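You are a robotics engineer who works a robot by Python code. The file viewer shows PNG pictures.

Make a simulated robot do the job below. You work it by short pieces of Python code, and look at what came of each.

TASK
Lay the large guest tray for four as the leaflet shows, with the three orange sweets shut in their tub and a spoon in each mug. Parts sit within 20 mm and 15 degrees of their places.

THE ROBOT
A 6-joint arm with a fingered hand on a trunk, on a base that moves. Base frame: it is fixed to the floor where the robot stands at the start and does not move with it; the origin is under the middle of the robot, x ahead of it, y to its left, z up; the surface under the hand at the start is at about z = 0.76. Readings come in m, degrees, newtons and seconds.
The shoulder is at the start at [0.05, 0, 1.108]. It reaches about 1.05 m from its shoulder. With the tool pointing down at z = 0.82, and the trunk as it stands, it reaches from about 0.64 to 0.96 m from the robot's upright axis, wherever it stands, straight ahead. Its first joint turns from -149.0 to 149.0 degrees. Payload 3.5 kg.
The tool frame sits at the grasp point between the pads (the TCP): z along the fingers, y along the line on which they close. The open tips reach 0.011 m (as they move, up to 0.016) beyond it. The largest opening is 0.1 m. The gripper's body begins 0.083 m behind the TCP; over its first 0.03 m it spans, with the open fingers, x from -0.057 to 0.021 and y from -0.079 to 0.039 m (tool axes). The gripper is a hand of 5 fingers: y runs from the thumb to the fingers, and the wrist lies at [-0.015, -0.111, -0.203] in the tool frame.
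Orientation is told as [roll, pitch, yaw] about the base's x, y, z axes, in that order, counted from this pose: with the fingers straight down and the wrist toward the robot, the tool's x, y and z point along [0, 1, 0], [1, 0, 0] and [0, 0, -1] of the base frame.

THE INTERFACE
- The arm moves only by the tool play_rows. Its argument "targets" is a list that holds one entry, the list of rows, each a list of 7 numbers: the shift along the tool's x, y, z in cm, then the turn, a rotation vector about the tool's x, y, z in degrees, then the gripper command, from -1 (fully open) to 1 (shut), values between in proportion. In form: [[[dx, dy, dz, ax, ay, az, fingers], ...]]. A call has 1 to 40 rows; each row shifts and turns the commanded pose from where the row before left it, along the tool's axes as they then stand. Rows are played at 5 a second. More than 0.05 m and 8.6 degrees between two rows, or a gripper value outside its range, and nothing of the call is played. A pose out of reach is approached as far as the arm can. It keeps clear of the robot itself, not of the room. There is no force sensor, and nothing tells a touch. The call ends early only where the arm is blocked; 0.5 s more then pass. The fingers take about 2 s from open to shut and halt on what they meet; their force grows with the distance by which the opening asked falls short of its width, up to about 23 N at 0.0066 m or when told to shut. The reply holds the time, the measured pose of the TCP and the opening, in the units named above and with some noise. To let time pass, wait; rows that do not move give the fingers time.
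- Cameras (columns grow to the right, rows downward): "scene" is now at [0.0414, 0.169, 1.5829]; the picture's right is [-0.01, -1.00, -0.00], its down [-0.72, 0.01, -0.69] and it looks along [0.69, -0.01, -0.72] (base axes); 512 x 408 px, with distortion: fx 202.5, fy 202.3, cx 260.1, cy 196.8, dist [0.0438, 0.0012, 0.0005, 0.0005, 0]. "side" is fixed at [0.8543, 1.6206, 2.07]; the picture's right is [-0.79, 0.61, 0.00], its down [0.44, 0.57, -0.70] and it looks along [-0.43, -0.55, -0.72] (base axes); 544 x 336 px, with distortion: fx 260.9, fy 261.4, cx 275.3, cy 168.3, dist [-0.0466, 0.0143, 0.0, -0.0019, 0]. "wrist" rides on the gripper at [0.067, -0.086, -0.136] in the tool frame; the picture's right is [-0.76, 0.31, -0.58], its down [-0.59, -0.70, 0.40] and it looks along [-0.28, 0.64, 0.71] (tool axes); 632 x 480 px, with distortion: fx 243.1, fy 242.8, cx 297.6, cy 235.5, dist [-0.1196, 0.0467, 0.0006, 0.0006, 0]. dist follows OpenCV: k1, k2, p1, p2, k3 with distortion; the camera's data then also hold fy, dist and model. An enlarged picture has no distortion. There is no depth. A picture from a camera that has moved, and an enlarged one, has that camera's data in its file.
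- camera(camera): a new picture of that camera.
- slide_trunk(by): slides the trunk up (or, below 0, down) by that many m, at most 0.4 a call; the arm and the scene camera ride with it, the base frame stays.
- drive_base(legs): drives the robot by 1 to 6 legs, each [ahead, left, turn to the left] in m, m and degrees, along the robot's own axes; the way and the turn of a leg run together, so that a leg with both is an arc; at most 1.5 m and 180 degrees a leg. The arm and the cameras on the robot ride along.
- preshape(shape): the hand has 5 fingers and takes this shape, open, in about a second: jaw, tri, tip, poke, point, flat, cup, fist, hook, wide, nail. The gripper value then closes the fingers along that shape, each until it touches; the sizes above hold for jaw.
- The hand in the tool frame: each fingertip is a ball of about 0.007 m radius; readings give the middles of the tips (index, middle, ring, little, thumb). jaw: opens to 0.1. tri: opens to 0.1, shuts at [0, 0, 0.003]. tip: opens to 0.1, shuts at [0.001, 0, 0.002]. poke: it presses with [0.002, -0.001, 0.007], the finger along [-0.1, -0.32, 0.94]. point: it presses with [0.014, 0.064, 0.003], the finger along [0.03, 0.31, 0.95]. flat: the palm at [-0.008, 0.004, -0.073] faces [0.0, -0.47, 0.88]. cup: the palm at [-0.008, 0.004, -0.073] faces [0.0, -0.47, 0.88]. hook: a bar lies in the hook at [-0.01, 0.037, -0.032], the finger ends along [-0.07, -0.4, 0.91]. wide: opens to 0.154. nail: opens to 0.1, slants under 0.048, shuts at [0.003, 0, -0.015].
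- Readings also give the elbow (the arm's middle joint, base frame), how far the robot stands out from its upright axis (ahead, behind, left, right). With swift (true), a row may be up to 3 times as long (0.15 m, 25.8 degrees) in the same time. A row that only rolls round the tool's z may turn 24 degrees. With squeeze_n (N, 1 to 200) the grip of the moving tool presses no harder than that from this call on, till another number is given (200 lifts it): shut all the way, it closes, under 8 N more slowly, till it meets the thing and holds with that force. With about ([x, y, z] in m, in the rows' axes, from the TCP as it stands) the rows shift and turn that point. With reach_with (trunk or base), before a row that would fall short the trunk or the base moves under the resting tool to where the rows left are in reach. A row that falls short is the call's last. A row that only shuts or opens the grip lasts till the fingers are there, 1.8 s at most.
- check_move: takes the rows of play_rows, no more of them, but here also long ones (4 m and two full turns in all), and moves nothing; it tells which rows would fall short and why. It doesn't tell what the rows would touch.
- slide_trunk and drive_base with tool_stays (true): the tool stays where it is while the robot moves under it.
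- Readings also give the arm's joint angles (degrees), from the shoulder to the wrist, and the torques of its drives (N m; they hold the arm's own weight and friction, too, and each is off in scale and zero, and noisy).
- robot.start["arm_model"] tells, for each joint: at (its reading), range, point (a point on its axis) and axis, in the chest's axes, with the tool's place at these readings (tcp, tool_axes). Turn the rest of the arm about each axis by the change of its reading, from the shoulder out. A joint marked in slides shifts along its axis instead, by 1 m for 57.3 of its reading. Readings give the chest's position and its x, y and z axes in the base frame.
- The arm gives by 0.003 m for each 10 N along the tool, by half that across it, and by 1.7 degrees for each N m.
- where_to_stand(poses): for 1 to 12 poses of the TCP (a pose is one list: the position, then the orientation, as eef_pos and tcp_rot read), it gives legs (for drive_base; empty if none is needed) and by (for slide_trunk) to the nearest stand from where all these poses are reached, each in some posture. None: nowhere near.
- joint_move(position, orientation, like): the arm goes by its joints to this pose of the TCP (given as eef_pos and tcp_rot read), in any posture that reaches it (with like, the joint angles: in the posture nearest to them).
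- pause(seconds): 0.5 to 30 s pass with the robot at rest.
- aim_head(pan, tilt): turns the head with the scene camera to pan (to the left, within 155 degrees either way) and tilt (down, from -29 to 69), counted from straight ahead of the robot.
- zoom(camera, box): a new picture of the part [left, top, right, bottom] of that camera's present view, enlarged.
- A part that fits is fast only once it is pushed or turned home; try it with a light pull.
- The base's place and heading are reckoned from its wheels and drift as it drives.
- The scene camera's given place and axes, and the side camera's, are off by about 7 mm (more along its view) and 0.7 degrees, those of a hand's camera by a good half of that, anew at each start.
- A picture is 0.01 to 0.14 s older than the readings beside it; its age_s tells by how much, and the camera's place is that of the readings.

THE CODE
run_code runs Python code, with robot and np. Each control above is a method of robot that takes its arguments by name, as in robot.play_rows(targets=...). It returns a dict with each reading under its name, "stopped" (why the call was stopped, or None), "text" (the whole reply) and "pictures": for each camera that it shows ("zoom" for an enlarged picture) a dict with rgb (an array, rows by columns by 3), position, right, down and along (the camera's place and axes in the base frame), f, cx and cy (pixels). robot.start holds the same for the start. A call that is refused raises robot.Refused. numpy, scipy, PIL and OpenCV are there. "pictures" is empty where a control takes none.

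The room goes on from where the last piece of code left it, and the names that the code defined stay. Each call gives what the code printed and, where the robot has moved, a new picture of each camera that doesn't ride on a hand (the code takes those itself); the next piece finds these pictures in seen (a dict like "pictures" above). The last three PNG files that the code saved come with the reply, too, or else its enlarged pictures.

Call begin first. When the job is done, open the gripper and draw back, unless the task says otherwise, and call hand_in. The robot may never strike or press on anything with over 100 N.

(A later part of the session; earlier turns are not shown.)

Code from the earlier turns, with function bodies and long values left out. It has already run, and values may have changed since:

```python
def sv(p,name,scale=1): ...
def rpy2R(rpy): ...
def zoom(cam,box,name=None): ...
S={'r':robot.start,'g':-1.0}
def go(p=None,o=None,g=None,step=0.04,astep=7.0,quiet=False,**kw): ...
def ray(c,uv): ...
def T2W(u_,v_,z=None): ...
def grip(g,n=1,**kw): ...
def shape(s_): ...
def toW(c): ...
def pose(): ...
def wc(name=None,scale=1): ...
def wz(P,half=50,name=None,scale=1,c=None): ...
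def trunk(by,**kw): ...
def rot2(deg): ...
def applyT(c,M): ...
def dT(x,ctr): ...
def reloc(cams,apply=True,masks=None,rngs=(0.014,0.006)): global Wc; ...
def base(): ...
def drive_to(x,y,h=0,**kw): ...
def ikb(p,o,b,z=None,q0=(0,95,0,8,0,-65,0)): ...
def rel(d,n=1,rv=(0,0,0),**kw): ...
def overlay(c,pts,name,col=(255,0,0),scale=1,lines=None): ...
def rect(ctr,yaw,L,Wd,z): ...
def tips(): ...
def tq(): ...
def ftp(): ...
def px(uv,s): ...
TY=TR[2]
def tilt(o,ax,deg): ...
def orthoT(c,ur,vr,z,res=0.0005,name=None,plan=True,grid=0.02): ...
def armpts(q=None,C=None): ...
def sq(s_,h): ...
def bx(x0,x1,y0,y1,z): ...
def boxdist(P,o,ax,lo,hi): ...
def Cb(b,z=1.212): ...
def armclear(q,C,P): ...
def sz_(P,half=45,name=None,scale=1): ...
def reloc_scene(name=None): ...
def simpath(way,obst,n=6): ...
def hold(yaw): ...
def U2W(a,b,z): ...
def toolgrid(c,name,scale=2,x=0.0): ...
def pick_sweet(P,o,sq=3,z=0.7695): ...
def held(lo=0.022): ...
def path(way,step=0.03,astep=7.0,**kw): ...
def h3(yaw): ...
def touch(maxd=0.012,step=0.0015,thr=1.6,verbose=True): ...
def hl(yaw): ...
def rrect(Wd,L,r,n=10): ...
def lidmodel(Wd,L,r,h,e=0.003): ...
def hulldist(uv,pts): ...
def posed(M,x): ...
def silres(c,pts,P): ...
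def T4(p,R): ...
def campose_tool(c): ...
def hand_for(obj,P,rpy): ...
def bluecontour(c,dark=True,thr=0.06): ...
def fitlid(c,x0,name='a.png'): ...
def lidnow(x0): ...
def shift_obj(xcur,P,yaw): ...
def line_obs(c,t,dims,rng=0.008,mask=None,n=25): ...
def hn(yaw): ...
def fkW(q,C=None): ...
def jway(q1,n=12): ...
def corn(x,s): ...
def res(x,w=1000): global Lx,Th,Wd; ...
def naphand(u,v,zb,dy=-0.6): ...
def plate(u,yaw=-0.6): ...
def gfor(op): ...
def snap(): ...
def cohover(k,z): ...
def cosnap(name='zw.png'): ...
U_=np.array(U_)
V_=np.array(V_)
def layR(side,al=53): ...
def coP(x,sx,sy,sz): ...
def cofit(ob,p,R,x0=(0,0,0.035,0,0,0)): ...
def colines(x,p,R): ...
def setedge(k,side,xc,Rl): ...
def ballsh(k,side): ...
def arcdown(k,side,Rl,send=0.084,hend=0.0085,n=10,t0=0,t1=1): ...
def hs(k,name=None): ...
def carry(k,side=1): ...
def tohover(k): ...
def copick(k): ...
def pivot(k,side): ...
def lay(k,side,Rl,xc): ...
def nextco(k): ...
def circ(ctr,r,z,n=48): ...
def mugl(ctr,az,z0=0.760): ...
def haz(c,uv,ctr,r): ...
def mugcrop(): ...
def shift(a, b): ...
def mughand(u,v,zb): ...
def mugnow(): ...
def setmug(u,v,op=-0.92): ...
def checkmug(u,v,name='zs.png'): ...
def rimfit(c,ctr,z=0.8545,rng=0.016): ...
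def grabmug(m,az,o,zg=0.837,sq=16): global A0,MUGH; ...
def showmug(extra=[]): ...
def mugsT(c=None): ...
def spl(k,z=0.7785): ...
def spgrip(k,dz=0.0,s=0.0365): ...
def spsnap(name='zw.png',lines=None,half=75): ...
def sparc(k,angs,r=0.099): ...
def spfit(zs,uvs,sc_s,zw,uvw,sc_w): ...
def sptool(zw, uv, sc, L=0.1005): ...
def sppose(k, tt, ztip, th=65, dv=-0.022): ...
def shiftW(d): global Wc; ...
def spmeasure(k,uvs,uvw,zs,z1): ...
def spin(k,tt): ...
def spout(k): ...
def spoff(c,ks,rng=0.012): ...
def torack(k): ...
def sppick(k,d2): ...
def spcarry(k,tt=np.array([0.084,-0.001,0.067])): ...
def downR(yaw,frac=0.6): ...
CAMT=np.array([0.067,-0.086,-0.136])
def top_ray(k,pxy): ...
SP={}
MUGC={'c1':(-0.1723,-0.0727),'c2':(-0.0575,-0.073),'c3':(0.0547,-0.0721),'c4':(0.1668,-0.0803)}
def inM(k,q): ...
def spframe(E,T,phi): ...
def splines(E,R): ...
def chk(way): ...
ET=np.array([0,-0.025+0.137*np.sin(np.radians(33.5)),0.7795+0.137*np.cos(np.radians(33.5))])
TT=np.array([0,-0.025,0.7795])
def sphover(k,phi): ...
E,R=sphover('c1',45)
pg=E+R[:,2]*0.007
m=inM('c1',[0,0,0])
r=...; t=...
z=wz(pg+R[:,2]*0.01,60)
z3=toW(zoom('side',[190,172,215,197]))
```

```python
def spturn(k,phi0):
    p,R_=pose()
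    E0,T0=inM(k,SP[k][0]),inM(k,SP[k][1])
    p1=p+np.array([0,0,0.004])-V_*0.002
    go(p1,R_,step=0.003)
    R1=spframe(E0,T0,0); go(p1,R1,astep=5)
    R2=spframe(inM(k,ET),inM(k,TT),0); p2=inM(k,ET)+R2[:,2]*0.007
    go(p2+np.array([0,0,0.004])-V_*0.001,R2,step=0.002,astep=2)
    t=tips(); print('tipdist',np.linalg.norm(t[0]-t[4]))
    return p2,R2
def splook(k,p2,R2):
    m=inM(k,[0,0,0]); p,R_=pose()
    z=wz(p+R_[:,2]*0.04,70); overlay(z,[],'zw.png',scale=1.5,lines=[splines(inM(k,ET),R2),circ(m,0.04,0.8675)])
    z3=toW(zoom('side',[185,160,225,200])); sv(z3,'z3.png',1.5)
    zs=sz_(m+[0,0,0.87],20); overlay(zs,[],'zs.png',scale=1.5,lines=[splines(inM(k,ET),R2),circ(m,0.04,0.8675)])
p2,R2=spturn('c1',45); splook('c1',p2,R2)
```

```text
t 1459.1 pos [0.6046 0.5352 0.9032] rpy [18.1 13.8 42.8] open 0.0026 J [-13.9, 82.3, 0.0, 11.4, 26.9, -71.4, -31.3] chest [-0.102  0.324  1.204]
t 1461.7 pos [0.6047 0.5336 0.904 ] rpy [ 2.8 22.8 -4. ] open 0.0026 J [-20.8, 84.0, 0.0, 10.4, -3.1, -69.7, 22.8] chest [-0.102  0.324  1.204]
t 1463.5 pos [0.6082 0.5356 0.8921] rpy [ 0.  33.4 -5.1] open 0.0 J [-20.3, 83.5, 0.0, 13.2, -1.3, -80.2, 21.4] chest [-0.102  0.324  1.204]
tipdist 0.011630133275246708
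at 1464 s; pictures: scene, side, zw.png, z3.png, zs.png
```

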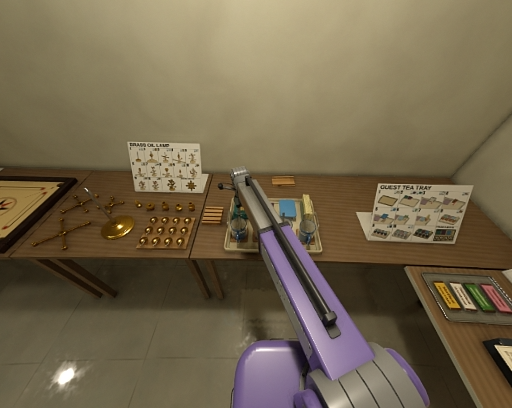

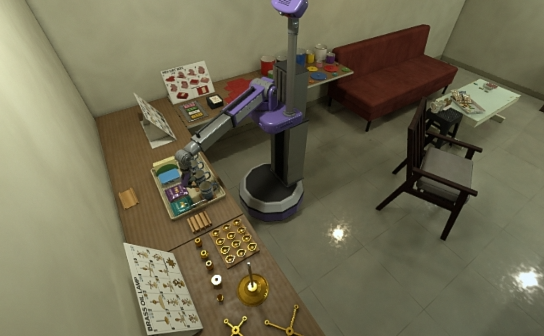

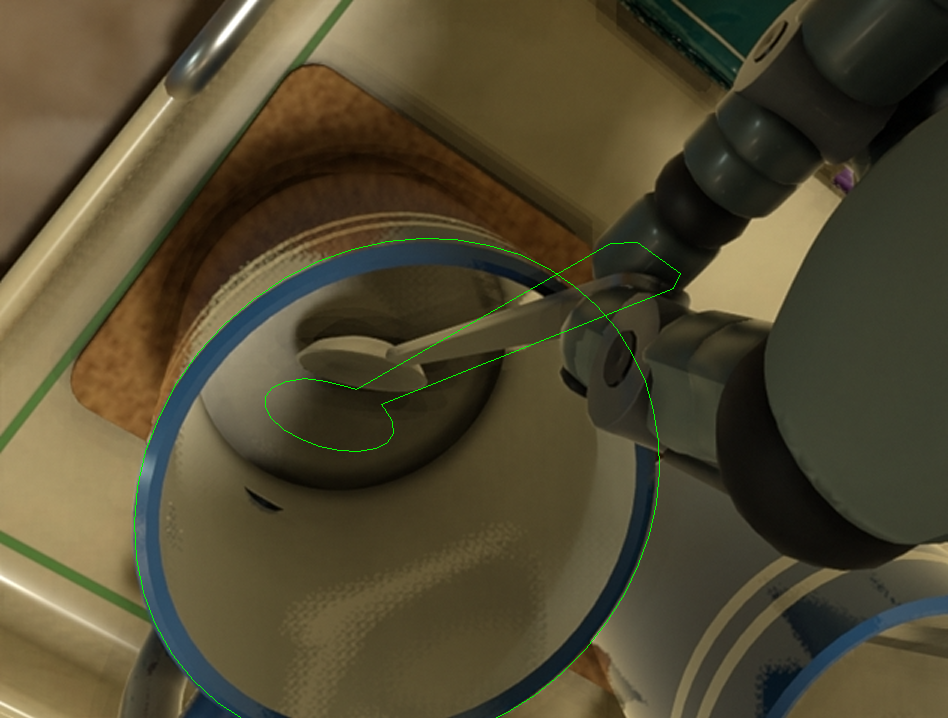

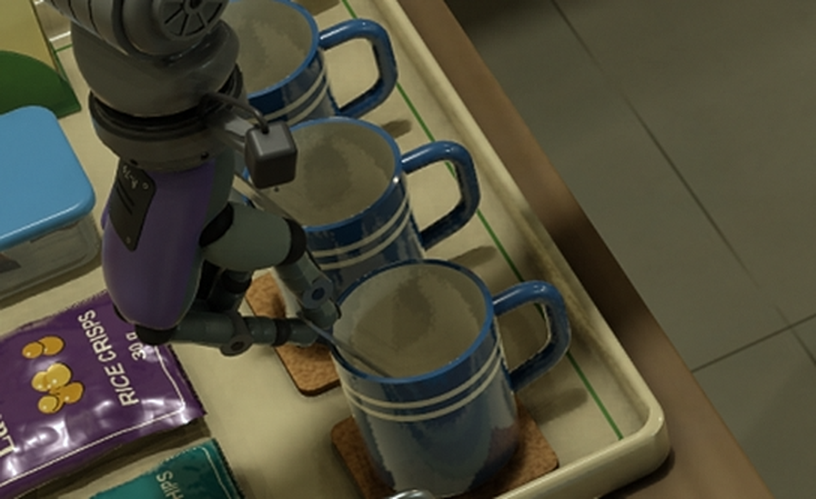

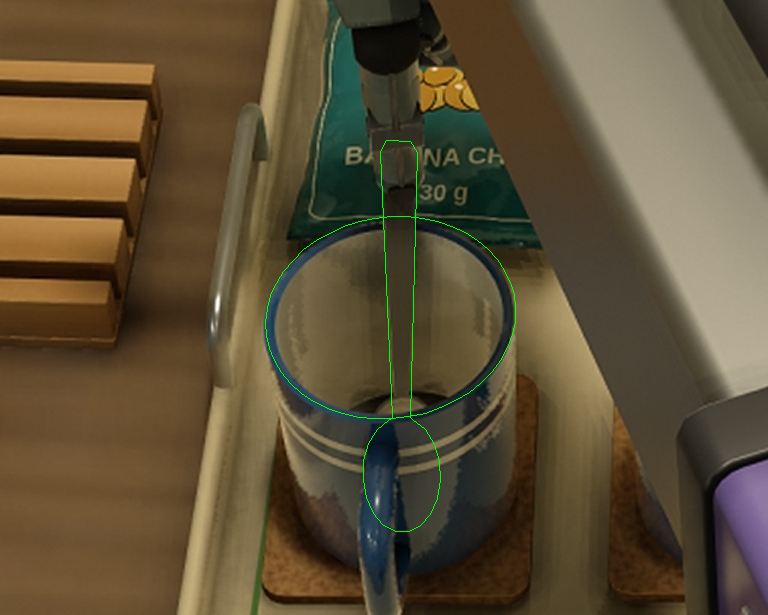

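```python
def midplane(z,uv,k,du=0.0):
    m=inM(k,[du,0,0]); c0=np.array(z['position']); out=[]
    for d in ray(z,uv):
        t=((m-c0)@U_)/(d@U_); P=c0+t*d; out.append([(P-m)@V_,P[2]])
    return np.array(out)
p,R_=pose(); z=wz(p+R_[:,2]*0.04,70)
q=midplane(z,np.array([[394,355],[470,335],[555,312],[362,364]])/1.5,'c1',0.0); print(q.round(4))
print('lean',np.degrees(np.arctan2(q[2,0]-q[0,0],q[2,1]-q[0,1])))
print('tcp',(p-inM('c1',[0,0,0]))@V_,p[2],(p-inM('c1',[0,0,0]))@U_, np.round(S['r']['fingertips'],4)[[0,4]])
z=wz(p+R_[:,2]*0.04,45); sv(z,'zw.png',1.5)
```

```text
[[ 0.0065  0.8113]
 [ 0.0219  0.8442]
 [ 0.0352  0.8724]
 [-0.0013  0.7949]]
lean 25.104629115948438
tcp 0.04557975370487042 0.8921 -0.0012016611620484993 [[ 0.0029  0.0042  0.0012]
 [ 0.0003 -0.0069  0.0035]]
at 1464 s; pictures: zw.png
```

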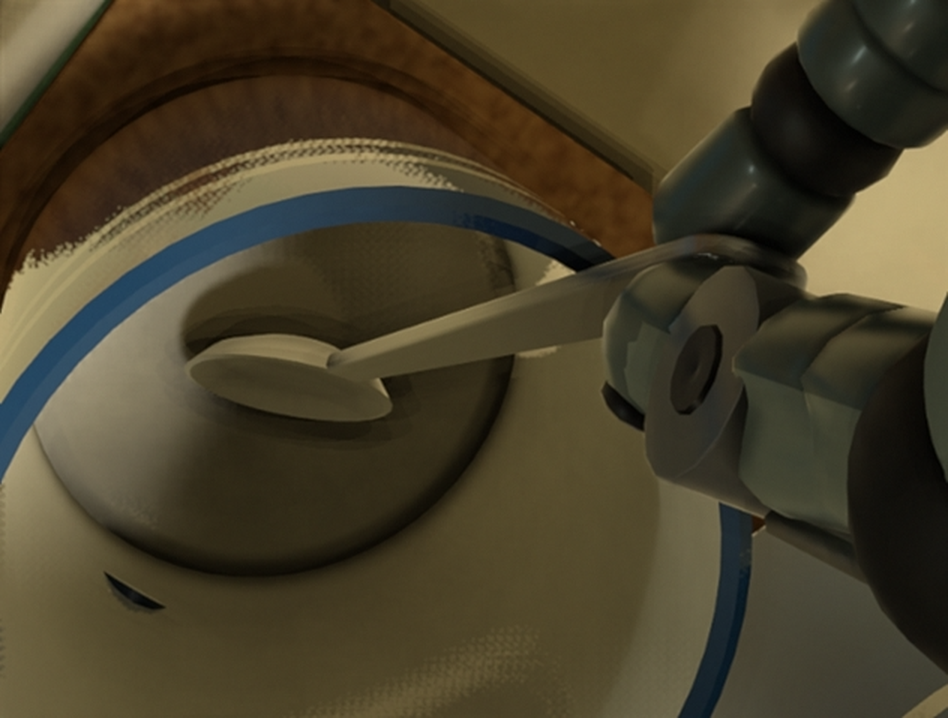

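```python
p,R_=pose()
go(p+[0,0,0.006]-V_*0.001,R_,step=0.003)
Rt=rpy2R([0,41.5,TY]); go(p+[0,0,0.003]-V_*0.001,Rt,step=0.002,astep=2)
p,R_=pose(); z=wz(p+R_[:,2]*0.04,70); sv(z,'zw.png',1.5)
print(np.round(S['r']['fingertips'],4)[[0,4]])
z3=toW(zoom('side',[185,160,225,200])); sv(z3,'z3.png',1.5)
```

```text
t 1465.0 pos [0.6078 0.5345 0.8985] rpy [-0.1 33.3 -5.1] open 0.0 J [-20.3, 84.0, 0.0, 13.1, -1.3, -80.6, 21.4] chest [-0.102  0.324  1.204]
t 1466.5 pos [0.6073 0.5359 0.894 ] rpy [ 0.  41.8 -4.9] open 0.0 J [-19.4, 83.6, 0.0, 14.9, 1.7, -87.9, 20.1] chest [-0.102  0.324  1.204]
[[ 0.0029  0.0042  0.0012]
 [ 0.0003 -0.0069  0.0035]]
at 1467 s; pictures: scene, side, zw.png, z3.png
```

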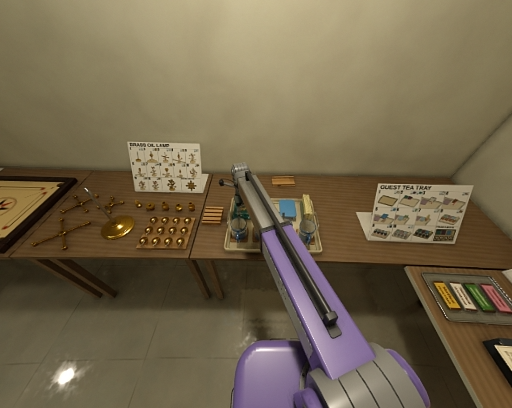

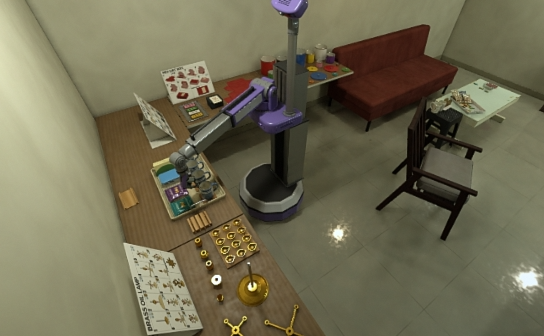

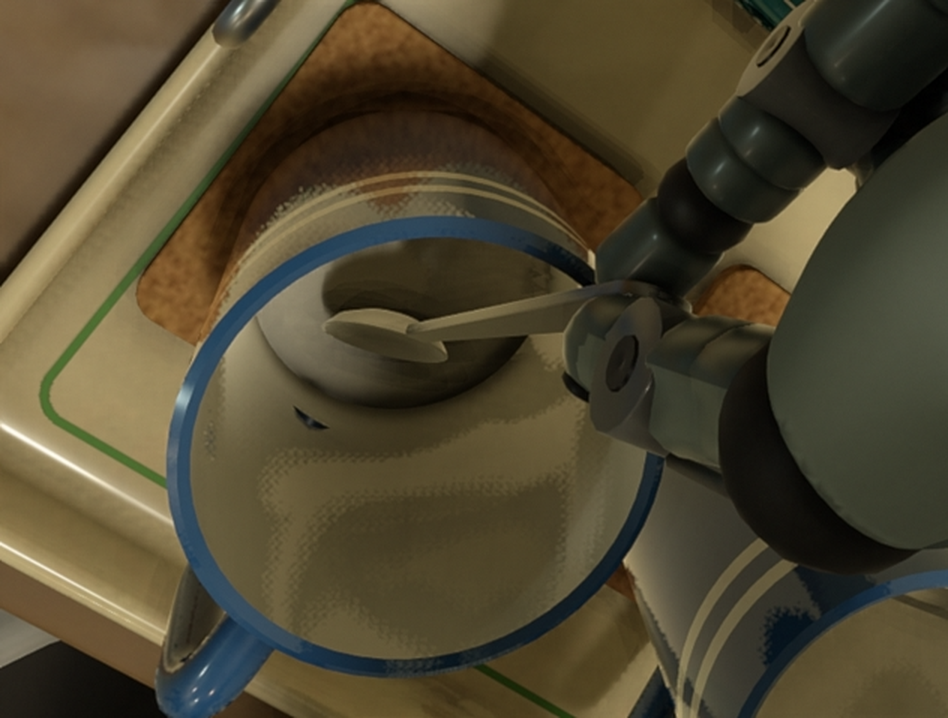

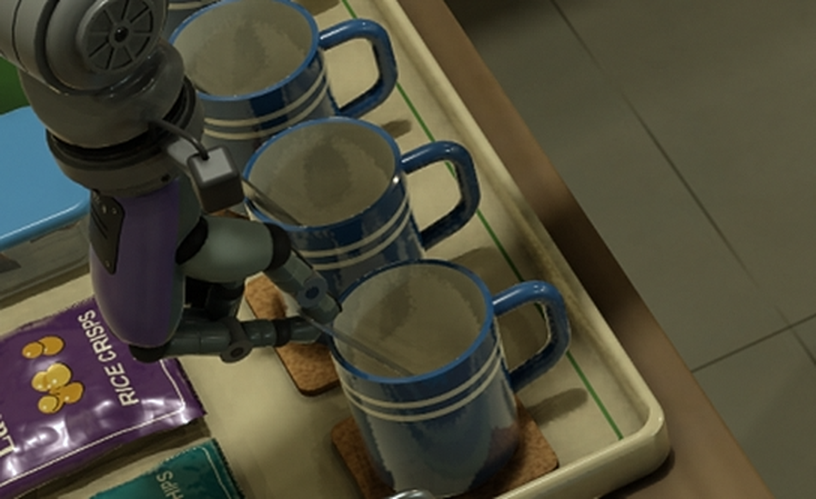

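```python
q=midplane(z,np.array([[414,330],[480,321],[560,311],[386,336]])/1.5,'c1',0.0); print(q.round(4))
print('lean',np.degrees(np.arctan2(q[2,0]-q[0,0],q[2,1]-q[0,1])))
m=inM('c1',[0,0,0]); print('tcp',(p-m)@V_,p[2],(p-m)@U_)
f,s=rimfit(wz(m+[0,0,0.86],90),m,0.8675,0.006); print('mug off',(f-m[:2]).round(4),s)
```

```text
[[ 0.0002  0.8173]
 [ 0.0169  0.8475]
 [ 0.0323  0.8759]
 [-0.0083  0.8029]]
lean 28.634124878316438
tcp 0.04465143660517962 0.894 -0.0013971793515390792
mug off [ 0.0004 -0.0008] 0.105
at 1467 s; pictures: 1949_zoom.png
```

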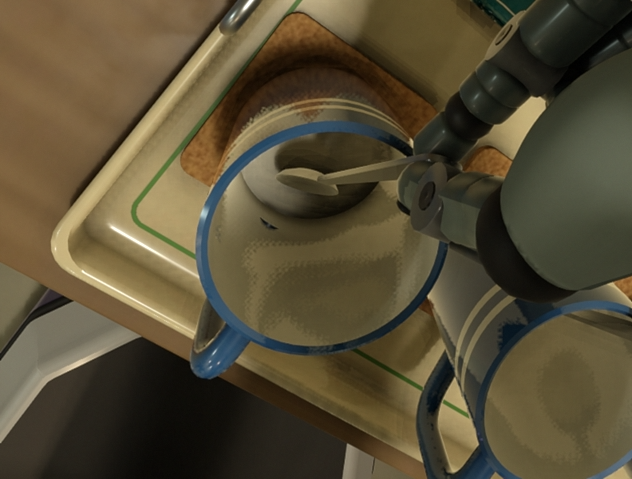

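```python
go(inM('c1',[-0.0005,0.040,0.8865]),Rt,step=0.002)
go(inM('c1',[-0.0005,0.045,0.8825]),Rt,step=0.0015)
p,R_=pose(); z=wz(p+R_[:,2]*0.04,70); sv(z,'za.png',1.5)
r=grip(gfor(0.016),3,squeeze_n=6); t=tips(); print(r['opening'],np.round(r['fingertips'],4)[[0,4]])
z=wz(p+R_[:,2]*0.04,70); sv(z,'zw.png',1.5)
z3=toW(zoom('side',[185,160,225,200])); sv(z3,'z3.png',1.5)
```

```text
t 1468.0 pos [0.6024 0.5356 0.8882] rpy [ 0.  41.7 -4.8] open 0.0 J [-19.5, 83.0, 0.0, 14.7, 1.7, -87.3, 20.1] chest [-0.102  0.324  1.204]
t 1469.7 pos [0.6087 0.5339 0.8822] rpy [-0.1 41.3 -4.9] open 0.0 J [-19.4, 82.6, 0.0, 15.0, 1.5, -86.6, 20.0] chest [-0.102  0.324  1.204]
0.021 [[ 0.0008  0.0153  0.0024]
 [-0.0006 -0.016   0.0029]]
at 1473 s; pictures: scene, side, za.png, zw.png, z3.png
```

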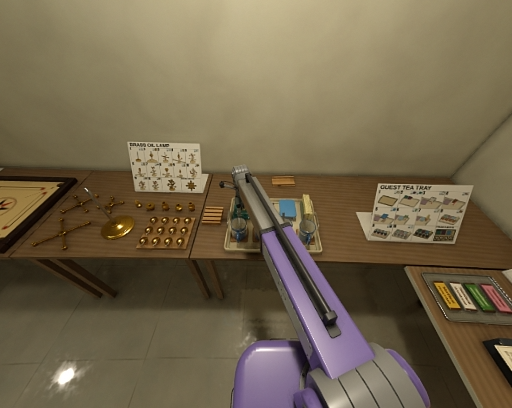

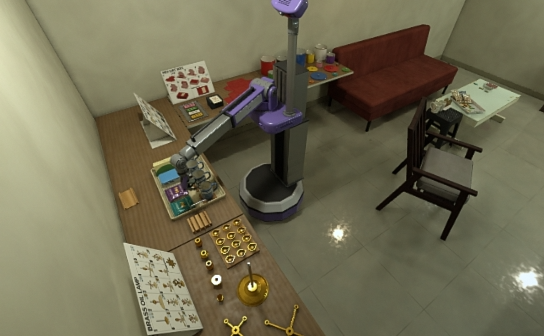

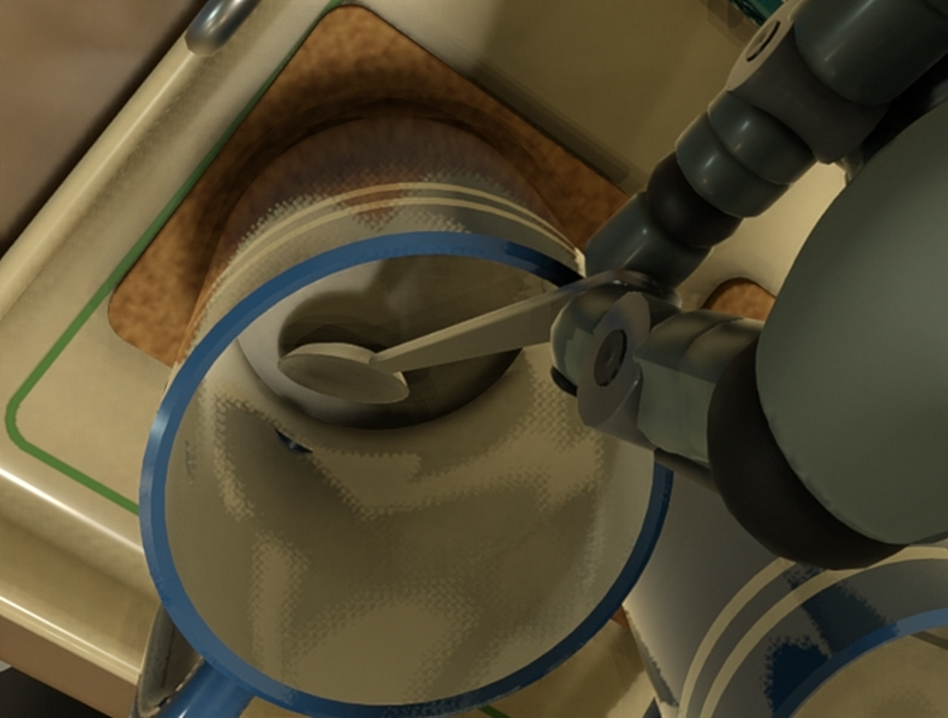

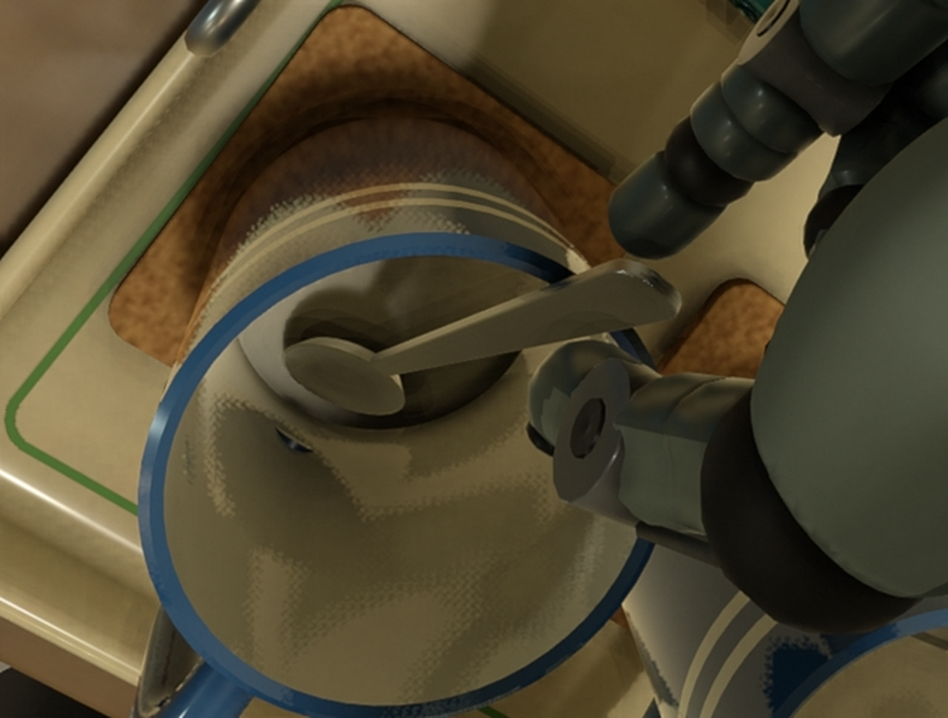

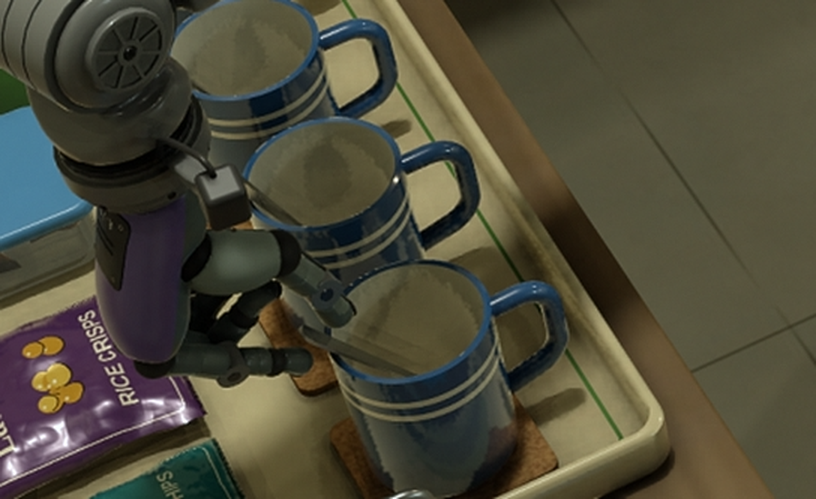

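```python
def spaway():
    p,R_=pose(); a=rpy2R([0,33,TY])[:,2]
    go(p-a*0.03,R_,step=0.008); go(p-a*0.04+[0,0,0.06],R_,step=0.02)
def mugtop(k,name='zt.png'):
    R0=rpy2R([0,0,TY]); pt=T2W(MUGC[k][0]-0.005,MUGC[k][1],1.125)-R0@CAMT
    print(pt)
    if chk([(pt,R0)]): go(pt,R0,step=0.03)
    m=inM(k,[0,0,0]); z=wz(m+[0,0,0.85]+V_*0.005,85); f,s=rimfit(z,m,0.8675,0.006); print('mug off',(f-m[:2]).round(4),s)
    R2=spframe(inM(k,ET),inM(k,TT),0)
    overlay(z,[],name,scale=1.5,lines=[splines(inM(k,ET),R2),circ(m,0.04,0.8675)])
    return z
spaway(); z=mugtop('c1')
```

```text
t 1473.6 pos [0.6254 0.5336 0.9067] rpy [-0.1 41.3 -4.9] open 0.021 J [-19.0, 84.6, 0.0, 15.7, 1.4, -88.6, 19.7] chest [-0.102  0.324  1.204]
t 1474.8 pos [0.6296 0.5319 0.9769] rpy [-0.1 41.2 -4.9] open 0.021 J [-18.8, 90.0, 0.0, 15.7, 1.4, -93.9, 19.6] chest [-0.102  0.324  1.204]
[0.643  0.4691 0.989 ]
every row is in reach
t 1476.4 pos [0.6421 0.4681 0.9882] rpy [ 0.1  0.1 -5.1] open 0.021 J [-17.8, 88.9, 0.0, 6.8, -13.7, -54.2, 23.5] chest [-0.102  0.324  1.204]
mug off [-0.0012  0.0008] 0.116
at 1476 s; pictures: scene, side, zt.png
```

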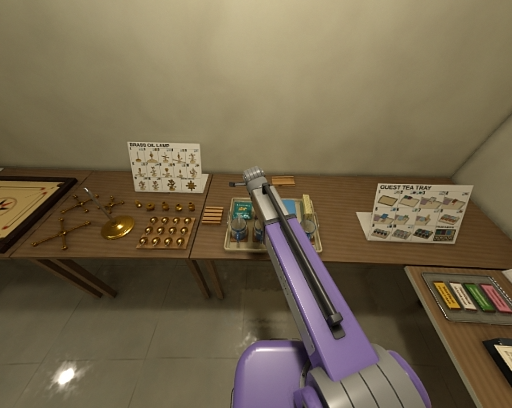

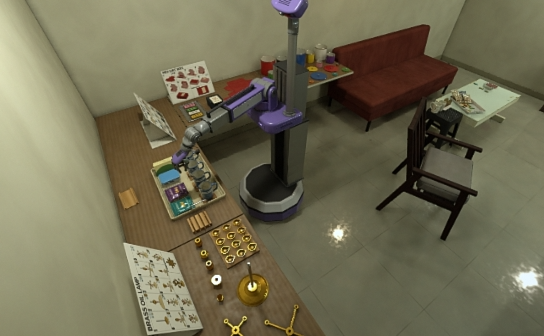

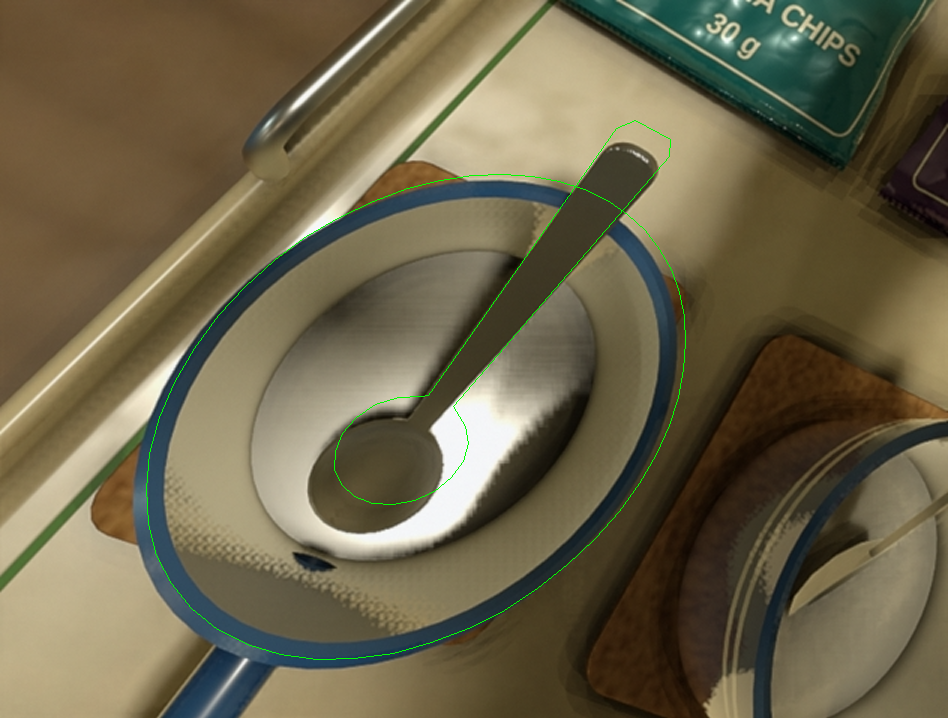

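```python
SP['c1']=(np.array([0,0.049,0.893]),np.array([-0.001,-0.028,0.7795]))
shape('tip'); r=grip(gfor(0.018),3,squeeze_n=12); print(np.round(r['fingertips'],4)[[0,4]])
E,R=sphover('c2',45)
```

```text
[[ 0.001   0.0159  0.0031]
 [ 0.0001 -0.0174  0.0023]]
every row is in reach
t 1482.7 pos [0.6086 0.4202 0.9197] rpy [20.3 15.8 43.4] open 0.0244 J [-4.0, 83.6, 0.0, 11.6, 27.9, -79.6, -38.4] chest [-0.102  0.324  1.204]
mug off [-0.0012 -0.002 ] 0.116
at 1484 s; pictures: scene, side, zw.png, z3.png
```

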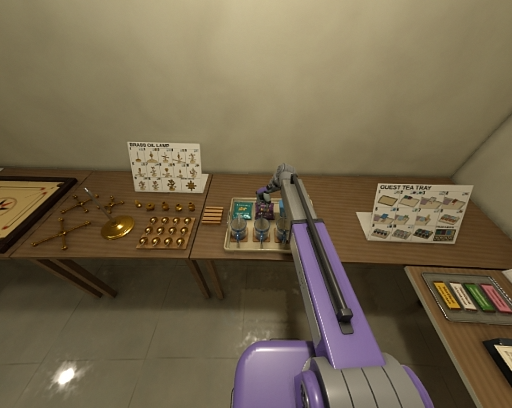

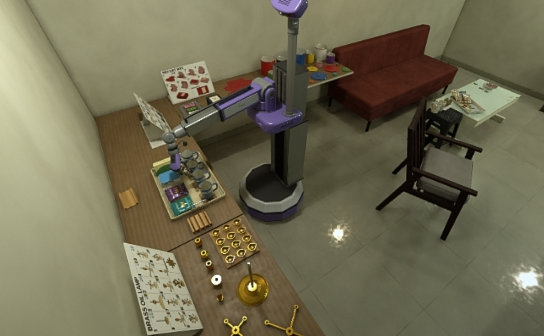

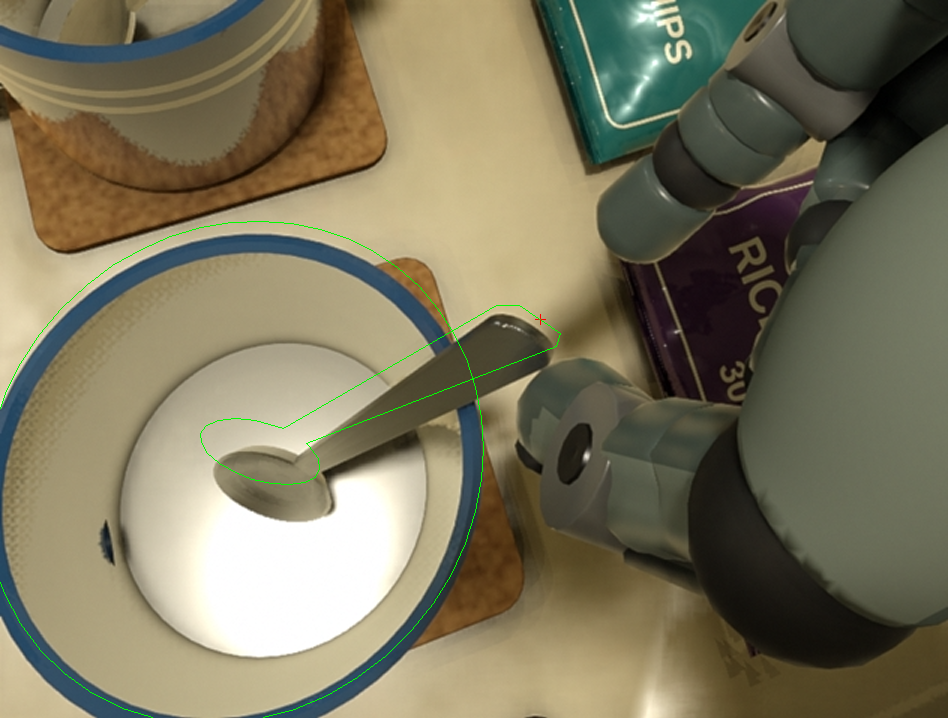

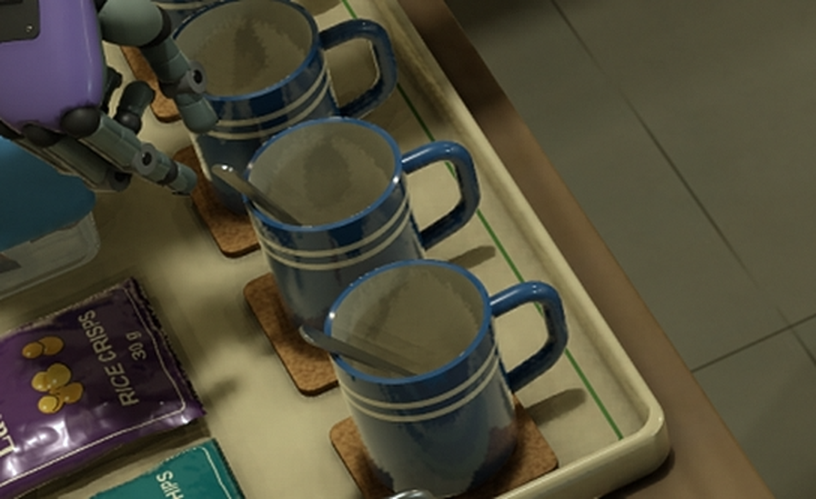

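```python
shiftW([0.001,0.0016]); pg=E+R[:,2]*0.007; m=inM('c2',[0,0,0])
go(pg-R[:,2]*0.02,R,step=0.01); go(pg,R,step=0.006)
z=wz(pg+R[:,2]*0.01,60); overlay(z,[E],'za.png',scale=1.5,lines=[splines(E,R),circ(m,0.04,0.8675)])
def pinch():
    for i in range(4):
        r=grip(1,3,squeeze_n=6); t=tips(); d=np.linalg.norm(t[0]-t[4]); print(r['opening'],round(d,4))
        if d<0.0165: break
    return d
pinch()
z=wz(pg+R[:,2]*0.01,60); sv(z,'zw.png',1.5)
z3=toW(zoom('side',[175,150,215,190])); sv(z3,'z3.png',1.5)
```

```text
t 1486.8 pos [0.6052 0.4202 0.9145] rpy [19.9 16.2 43.3] open 0.0244 J [-4.1, 83.2, 0.0, 11.4, 27.3, -79.2, -38.5] chest [-0.101  0.325  1.204]
t 1488.2 pos [0.5988 0.4222 0.8959] rpy [20.2 15.8 43.4] open 0.0244 J [-4.1, 81.5, 0.0, 11.1, 28.0, -77.8, -39.3] chest [-0.101  0.325  1.204]
0.0103 0.0216
0.0104 0.026
0.013 0.0237
0.0046 0.0236
at 1496 s; pictures: scene, side, za.png, zw.png, z3.png
```

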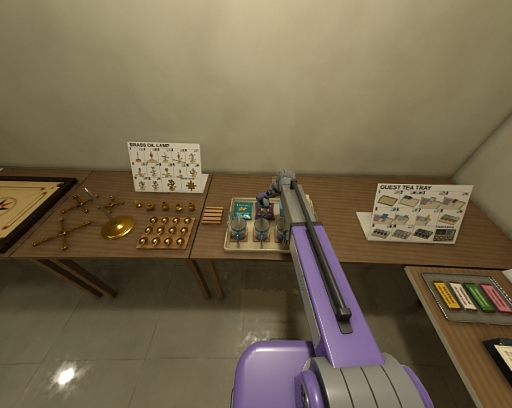

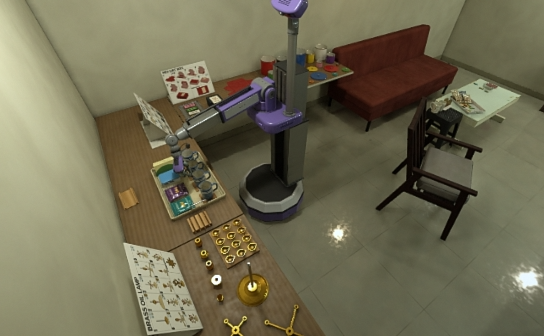

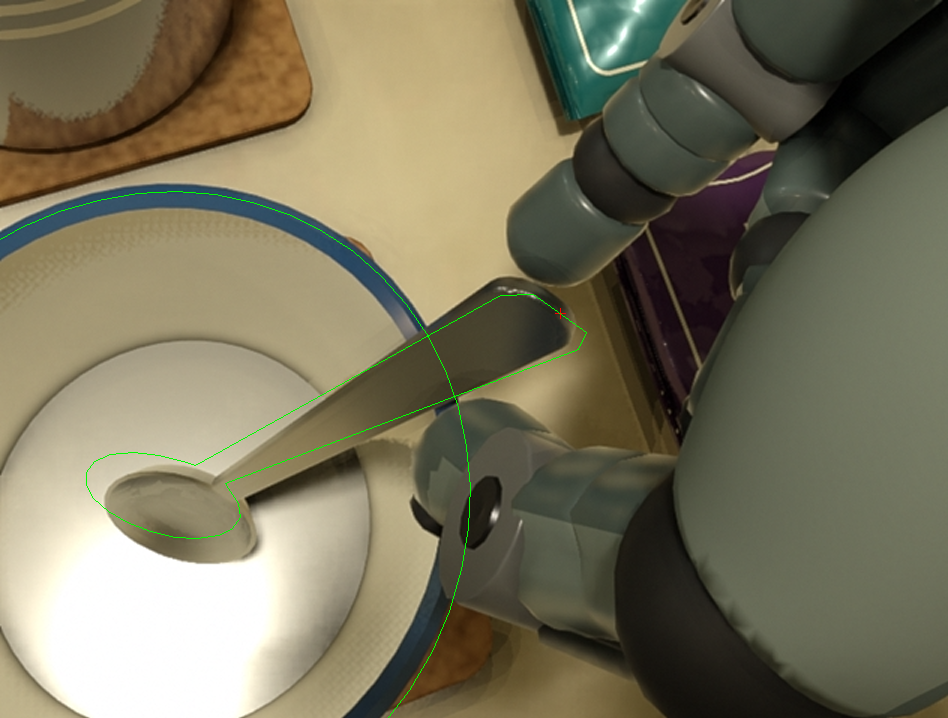

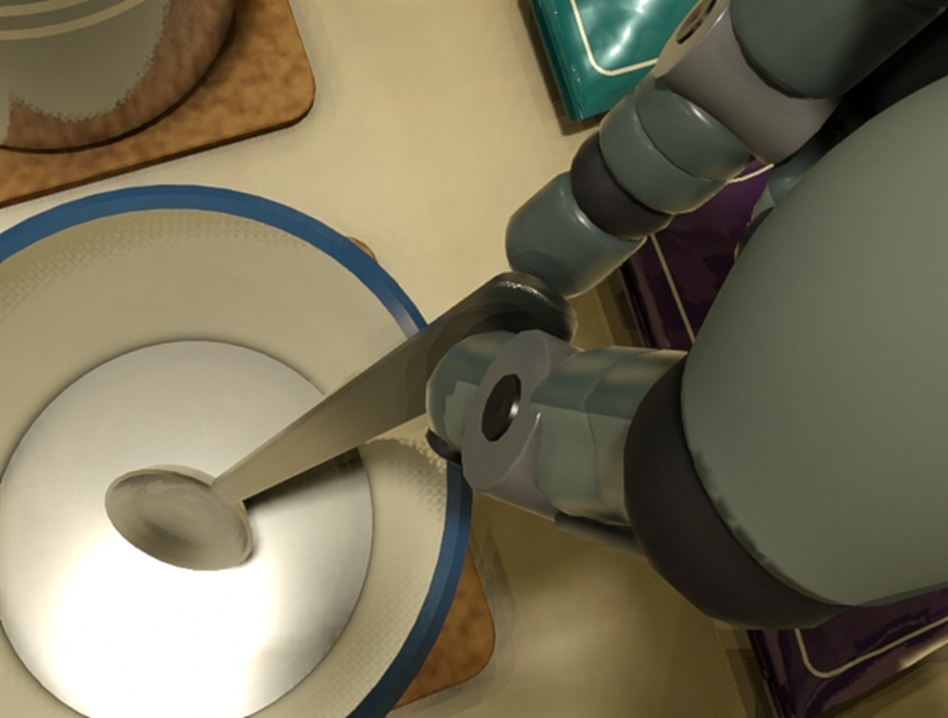

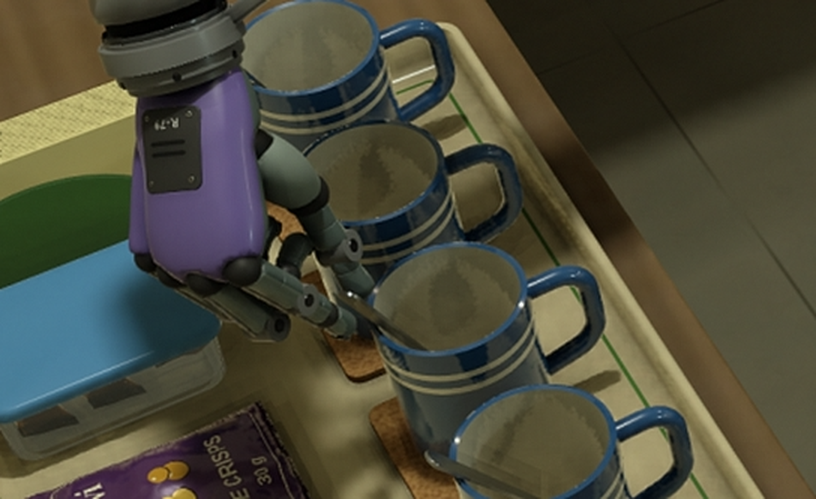

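```python
print(np.round(S['r']['fingertips'],4))
for i in range(3):
    r=grip(1,3,squeeze_n=9); t=tips(); d=np.linalg.norm(t[0]-t[4]); print(r['opening'],round(d,4),np.round(r['fingertips'],4)[[0,4]])
    if d<0.0165: break
z=wz(pg+R[:,2]*0.01,60); sv(z,'zw.png',1.5)
```

```text
[[ 0.001   0.0155  0.003 ]
 [-0.0094 -0.0112 -0.0316]
 [-0.0231 -0.0169 -0.0402]
 [-0.0324 -0.015  -0.0492]
 [ 0.0008 -0.008   0.0056]]
0.0011 0.0172 [[ 0.0022  0.0087  0.0017]
 [ 0.0008 -0.008   0.0056]]
0.0 0.0117 [[ 0.0018  0.0037  0.001 ]
 [ 0.     -0.0074  0.0042]]
at 1498 s; pictures: scene, side, zw.png
```

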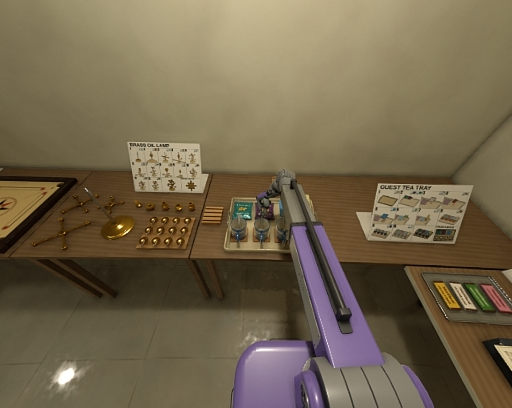

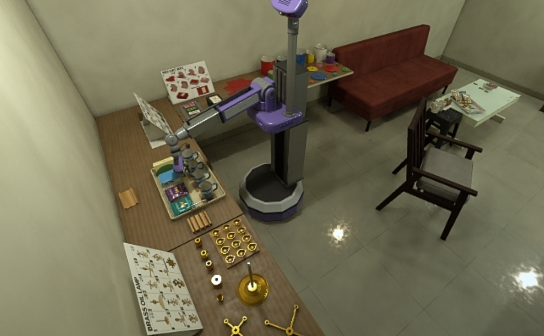

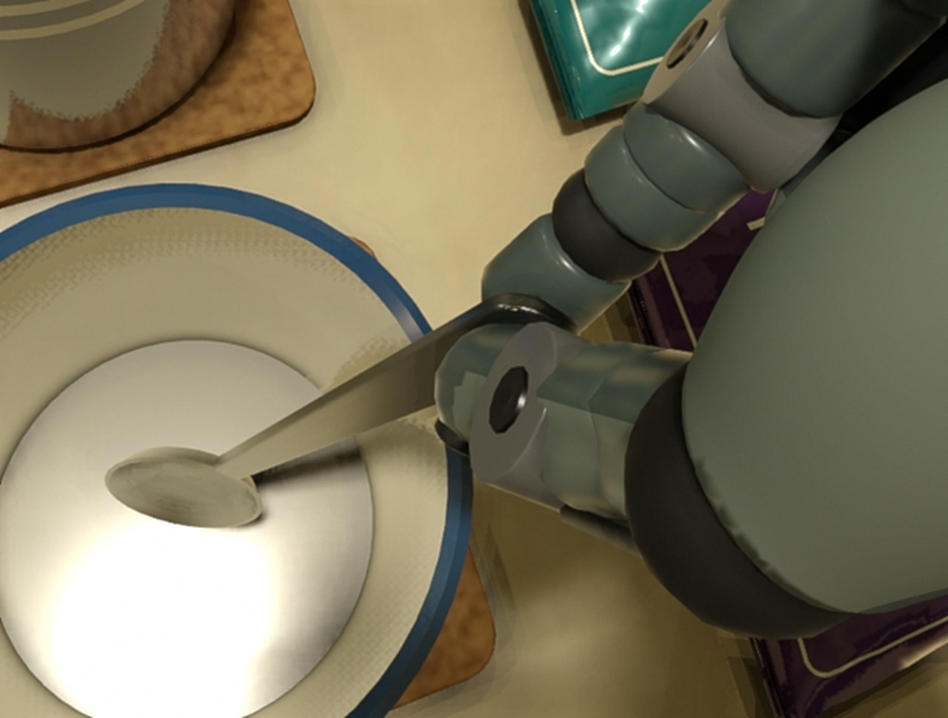

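```python
def spturn2(k,zup=0.899):
    p,R_=pose()
    E0,T0=inM(k,SP[k][0]),inM(k,SP[k][1])
    p1=p+np.array([0,0,0.006])-V_*0.002
    go(p1,R_,step=0.003)
    R1=spframe(E0,T0,0); go(p1,R1,astep=5)
    go(inM(k,[-0.0005,0.0447,zup]),Rt,step=0.002,astep=2.5)
    p,R_=pose(); print(np.round(S['r']['fingertips'],4)[[0,4]])
    m=inM(k,[0,0,0]); f,s=rimfit(wz(m+[0,0,0.86],90),m,0.8675,0.006); print('mug off',(f-m[:2]).round(4),s)
    z=wz(p+R_[:,2]*0.04,70); sv(z,'zw.png',1.5)
    zs=sz_(m+[0,0,0.87],20); overlay(zs,[],'zs.png',scale=1.2,lines=[circ(m,0.04,0.8675)])
    return z
z=spturn2('c2')
```

```text
t 1500.3 pos [0.595  0.4217 0.9014] rpy [20.3 15.9 43.3] open 0.0 J [-4.1, 82.0, 0.0, 10.9, 27.9, -78.2, -39.1] chest [-0.101  0.325  1.204]
t 1502.6 pos [0.5979 0.4228 0.9035] rpy [ 2.6 24.9 -3.6] open 0.0 J [-11.1, 83.8, 0.0, 9.1, -0.1, -71.4, 12.0] chest [-0.101  0.326  1.204]
t 1504.6 pos [0.5973 0.421  0.8997] rpy [ 0.1 41.7 -4.8] open 0.0 J [-10.5, 83.6, 0.0, 13.0, 1.0, -88.1, 11.3] chest [-0.101  0.326  1.204]
[[ 0.0028  0.0061  0.0007]
 [ 0.0008 -0.0068  0.0035]]
mug off [ 0.0004 -0.    ] 0.103
at 1505 s; pictures: scene, side, zw.png, zs.png
```

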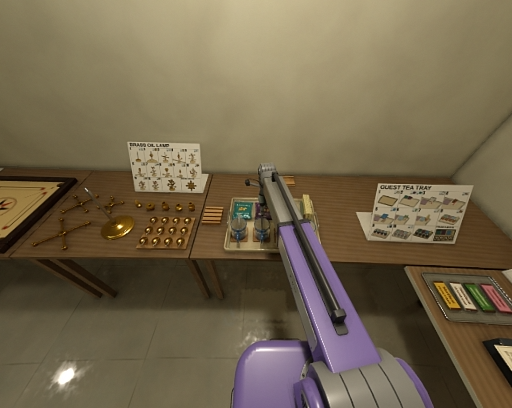

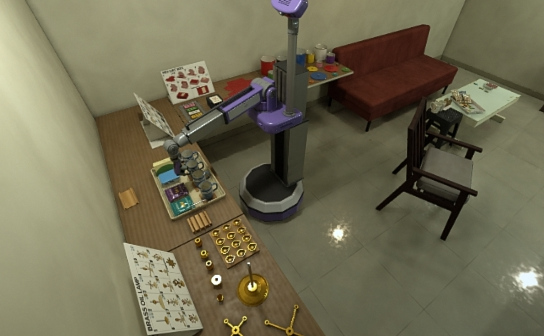

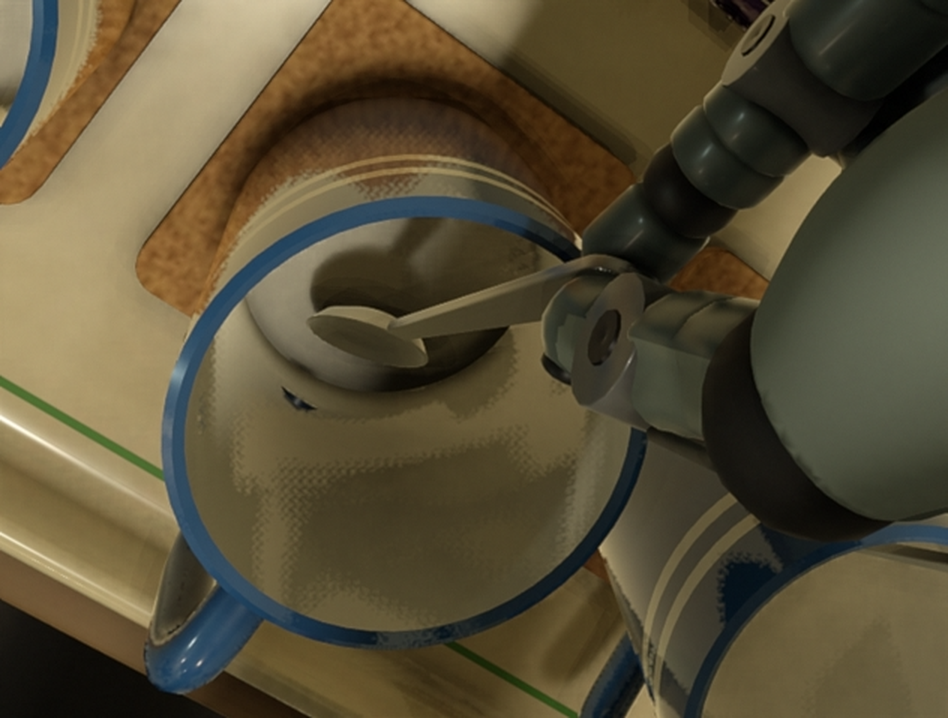

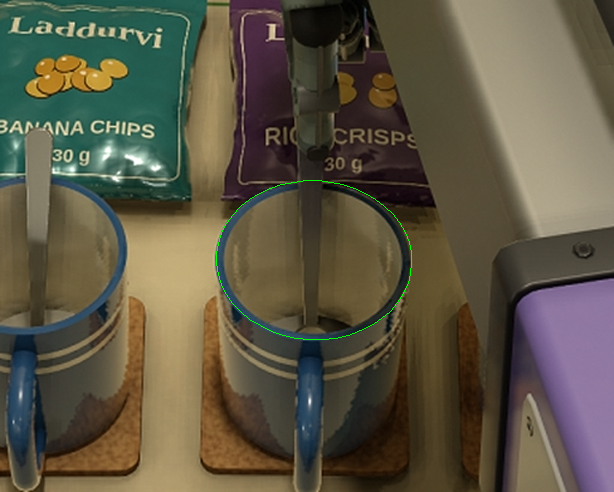

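```python
def spm(z,k,px_,du=-0.001):
    q=midplane(z,np.array(px_)/1.5,k,du); print(q.round(4))
    le=np.arctan2(q[1,0]-q[0,0],q[1,1]-q[0,1]); tip=q[2]-0.0205*np.array([np.sin(le),np.cos(le)])
    p,R_=pose(); m=inM(k,[0,0,0]); tc=np.array([(p-m)@V_,p[2]])
    print('lean',np.degrees(le),'tip',tip.round(4),'tcp',tc.round(4),(p-m)@U_,'L',np.linalg.norm(tc-tip)); return tip,tc
tip_,tc_=spm(z,'c2',[[394,326],[540,298],[368,337]])
```

```text
[[-0.0023  0.8188]
 [ 0.0311  0.8765]
 [-0.0105  0.8079]]
lean 30.04539850421963 tip [-0.0208  0.7902] tcp [0.0449 0.8997] -0.0009160456560343975 L 0.12773067301329774
at 1505 s; pictures: none, as the robot has not moved
```

```python
def spset(k,a,b):
    go(inM(k,[-0.0003,*a]),Rt,step=0.002)
    go(inM(k,[-0.0003,*b]),Rt,step=0.0012)
    p,R_=pose()
    r=grip(gfor(0.016),3,squeeze_n=6); print(r['opening'],np.round(r['fingertips'],4)[[0,4]])
    z=wz(p+R_[:,2]*0.04,70); sv(z,'zw.png',1.2)
    t=tips(); return np.linalg.norm(t[0]-t[4])
d=spset('c2',(0.044,0.889),(0.0473,0.8862))
if d>0.026:
    spaway(); z=mugtop('c2')
```

```text
t 1506.1 pos [0.5966 0.4217 0.8885] rpy [ 0.1 41.7 -4.8] open 0.0001 J [-10.5, 82.7, 0.0, 13.0, 1.0, -87.2, 11.3] chest [-0.101  0.326  1.204]
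t 1507.5 pos [0.5983 0.4187 0.8866] rpy [ 0.  41.1 -5. ] open 0.0 J [-10.4, 82.6, 0.0, 13.1, 0.9, -86.7, 11.2] chest [-0.101  0.325  1.204]
0.0222 [[ 0.0013  0.0145  0.0033]
 [-0.0002 -0.0156  0.0033]]
t 1511.5 pos [0.6153 0.4175 0.9113] rpy [ 0.  41.1 -5. ] open 0.0223 J [-10.1, 84.8, 0.0, 13.8, 0.9, -88.8, 11.0] chest [-0.101  0.325  1.204]
t 1512.9 pos [0.6196 0.416  0.9813] rpy [ 0.  41.1 -5. ] open 0.0223 J [-10.0, 90.3, 0.0, 13.9, 0.9, -94.3, 11.0] chest [-0.101  0.325  1.204]
[0.6327 0.3548 0.989 ]
every row is in reach
t 1514.8 pos [0.6328 0.3536 0.9883] rpy [ 0.  -0.1 -5. ] open 0.0223 J [-6.8, 88.7, 0.0, 5.3, -5.9, -52.1, 9.9] chest [-0.101  0.325  1.204]
mug off [-0.0004  0.0008] 0.116
at 1515 s; pictures: scene, side, zw.png, zt.png
```

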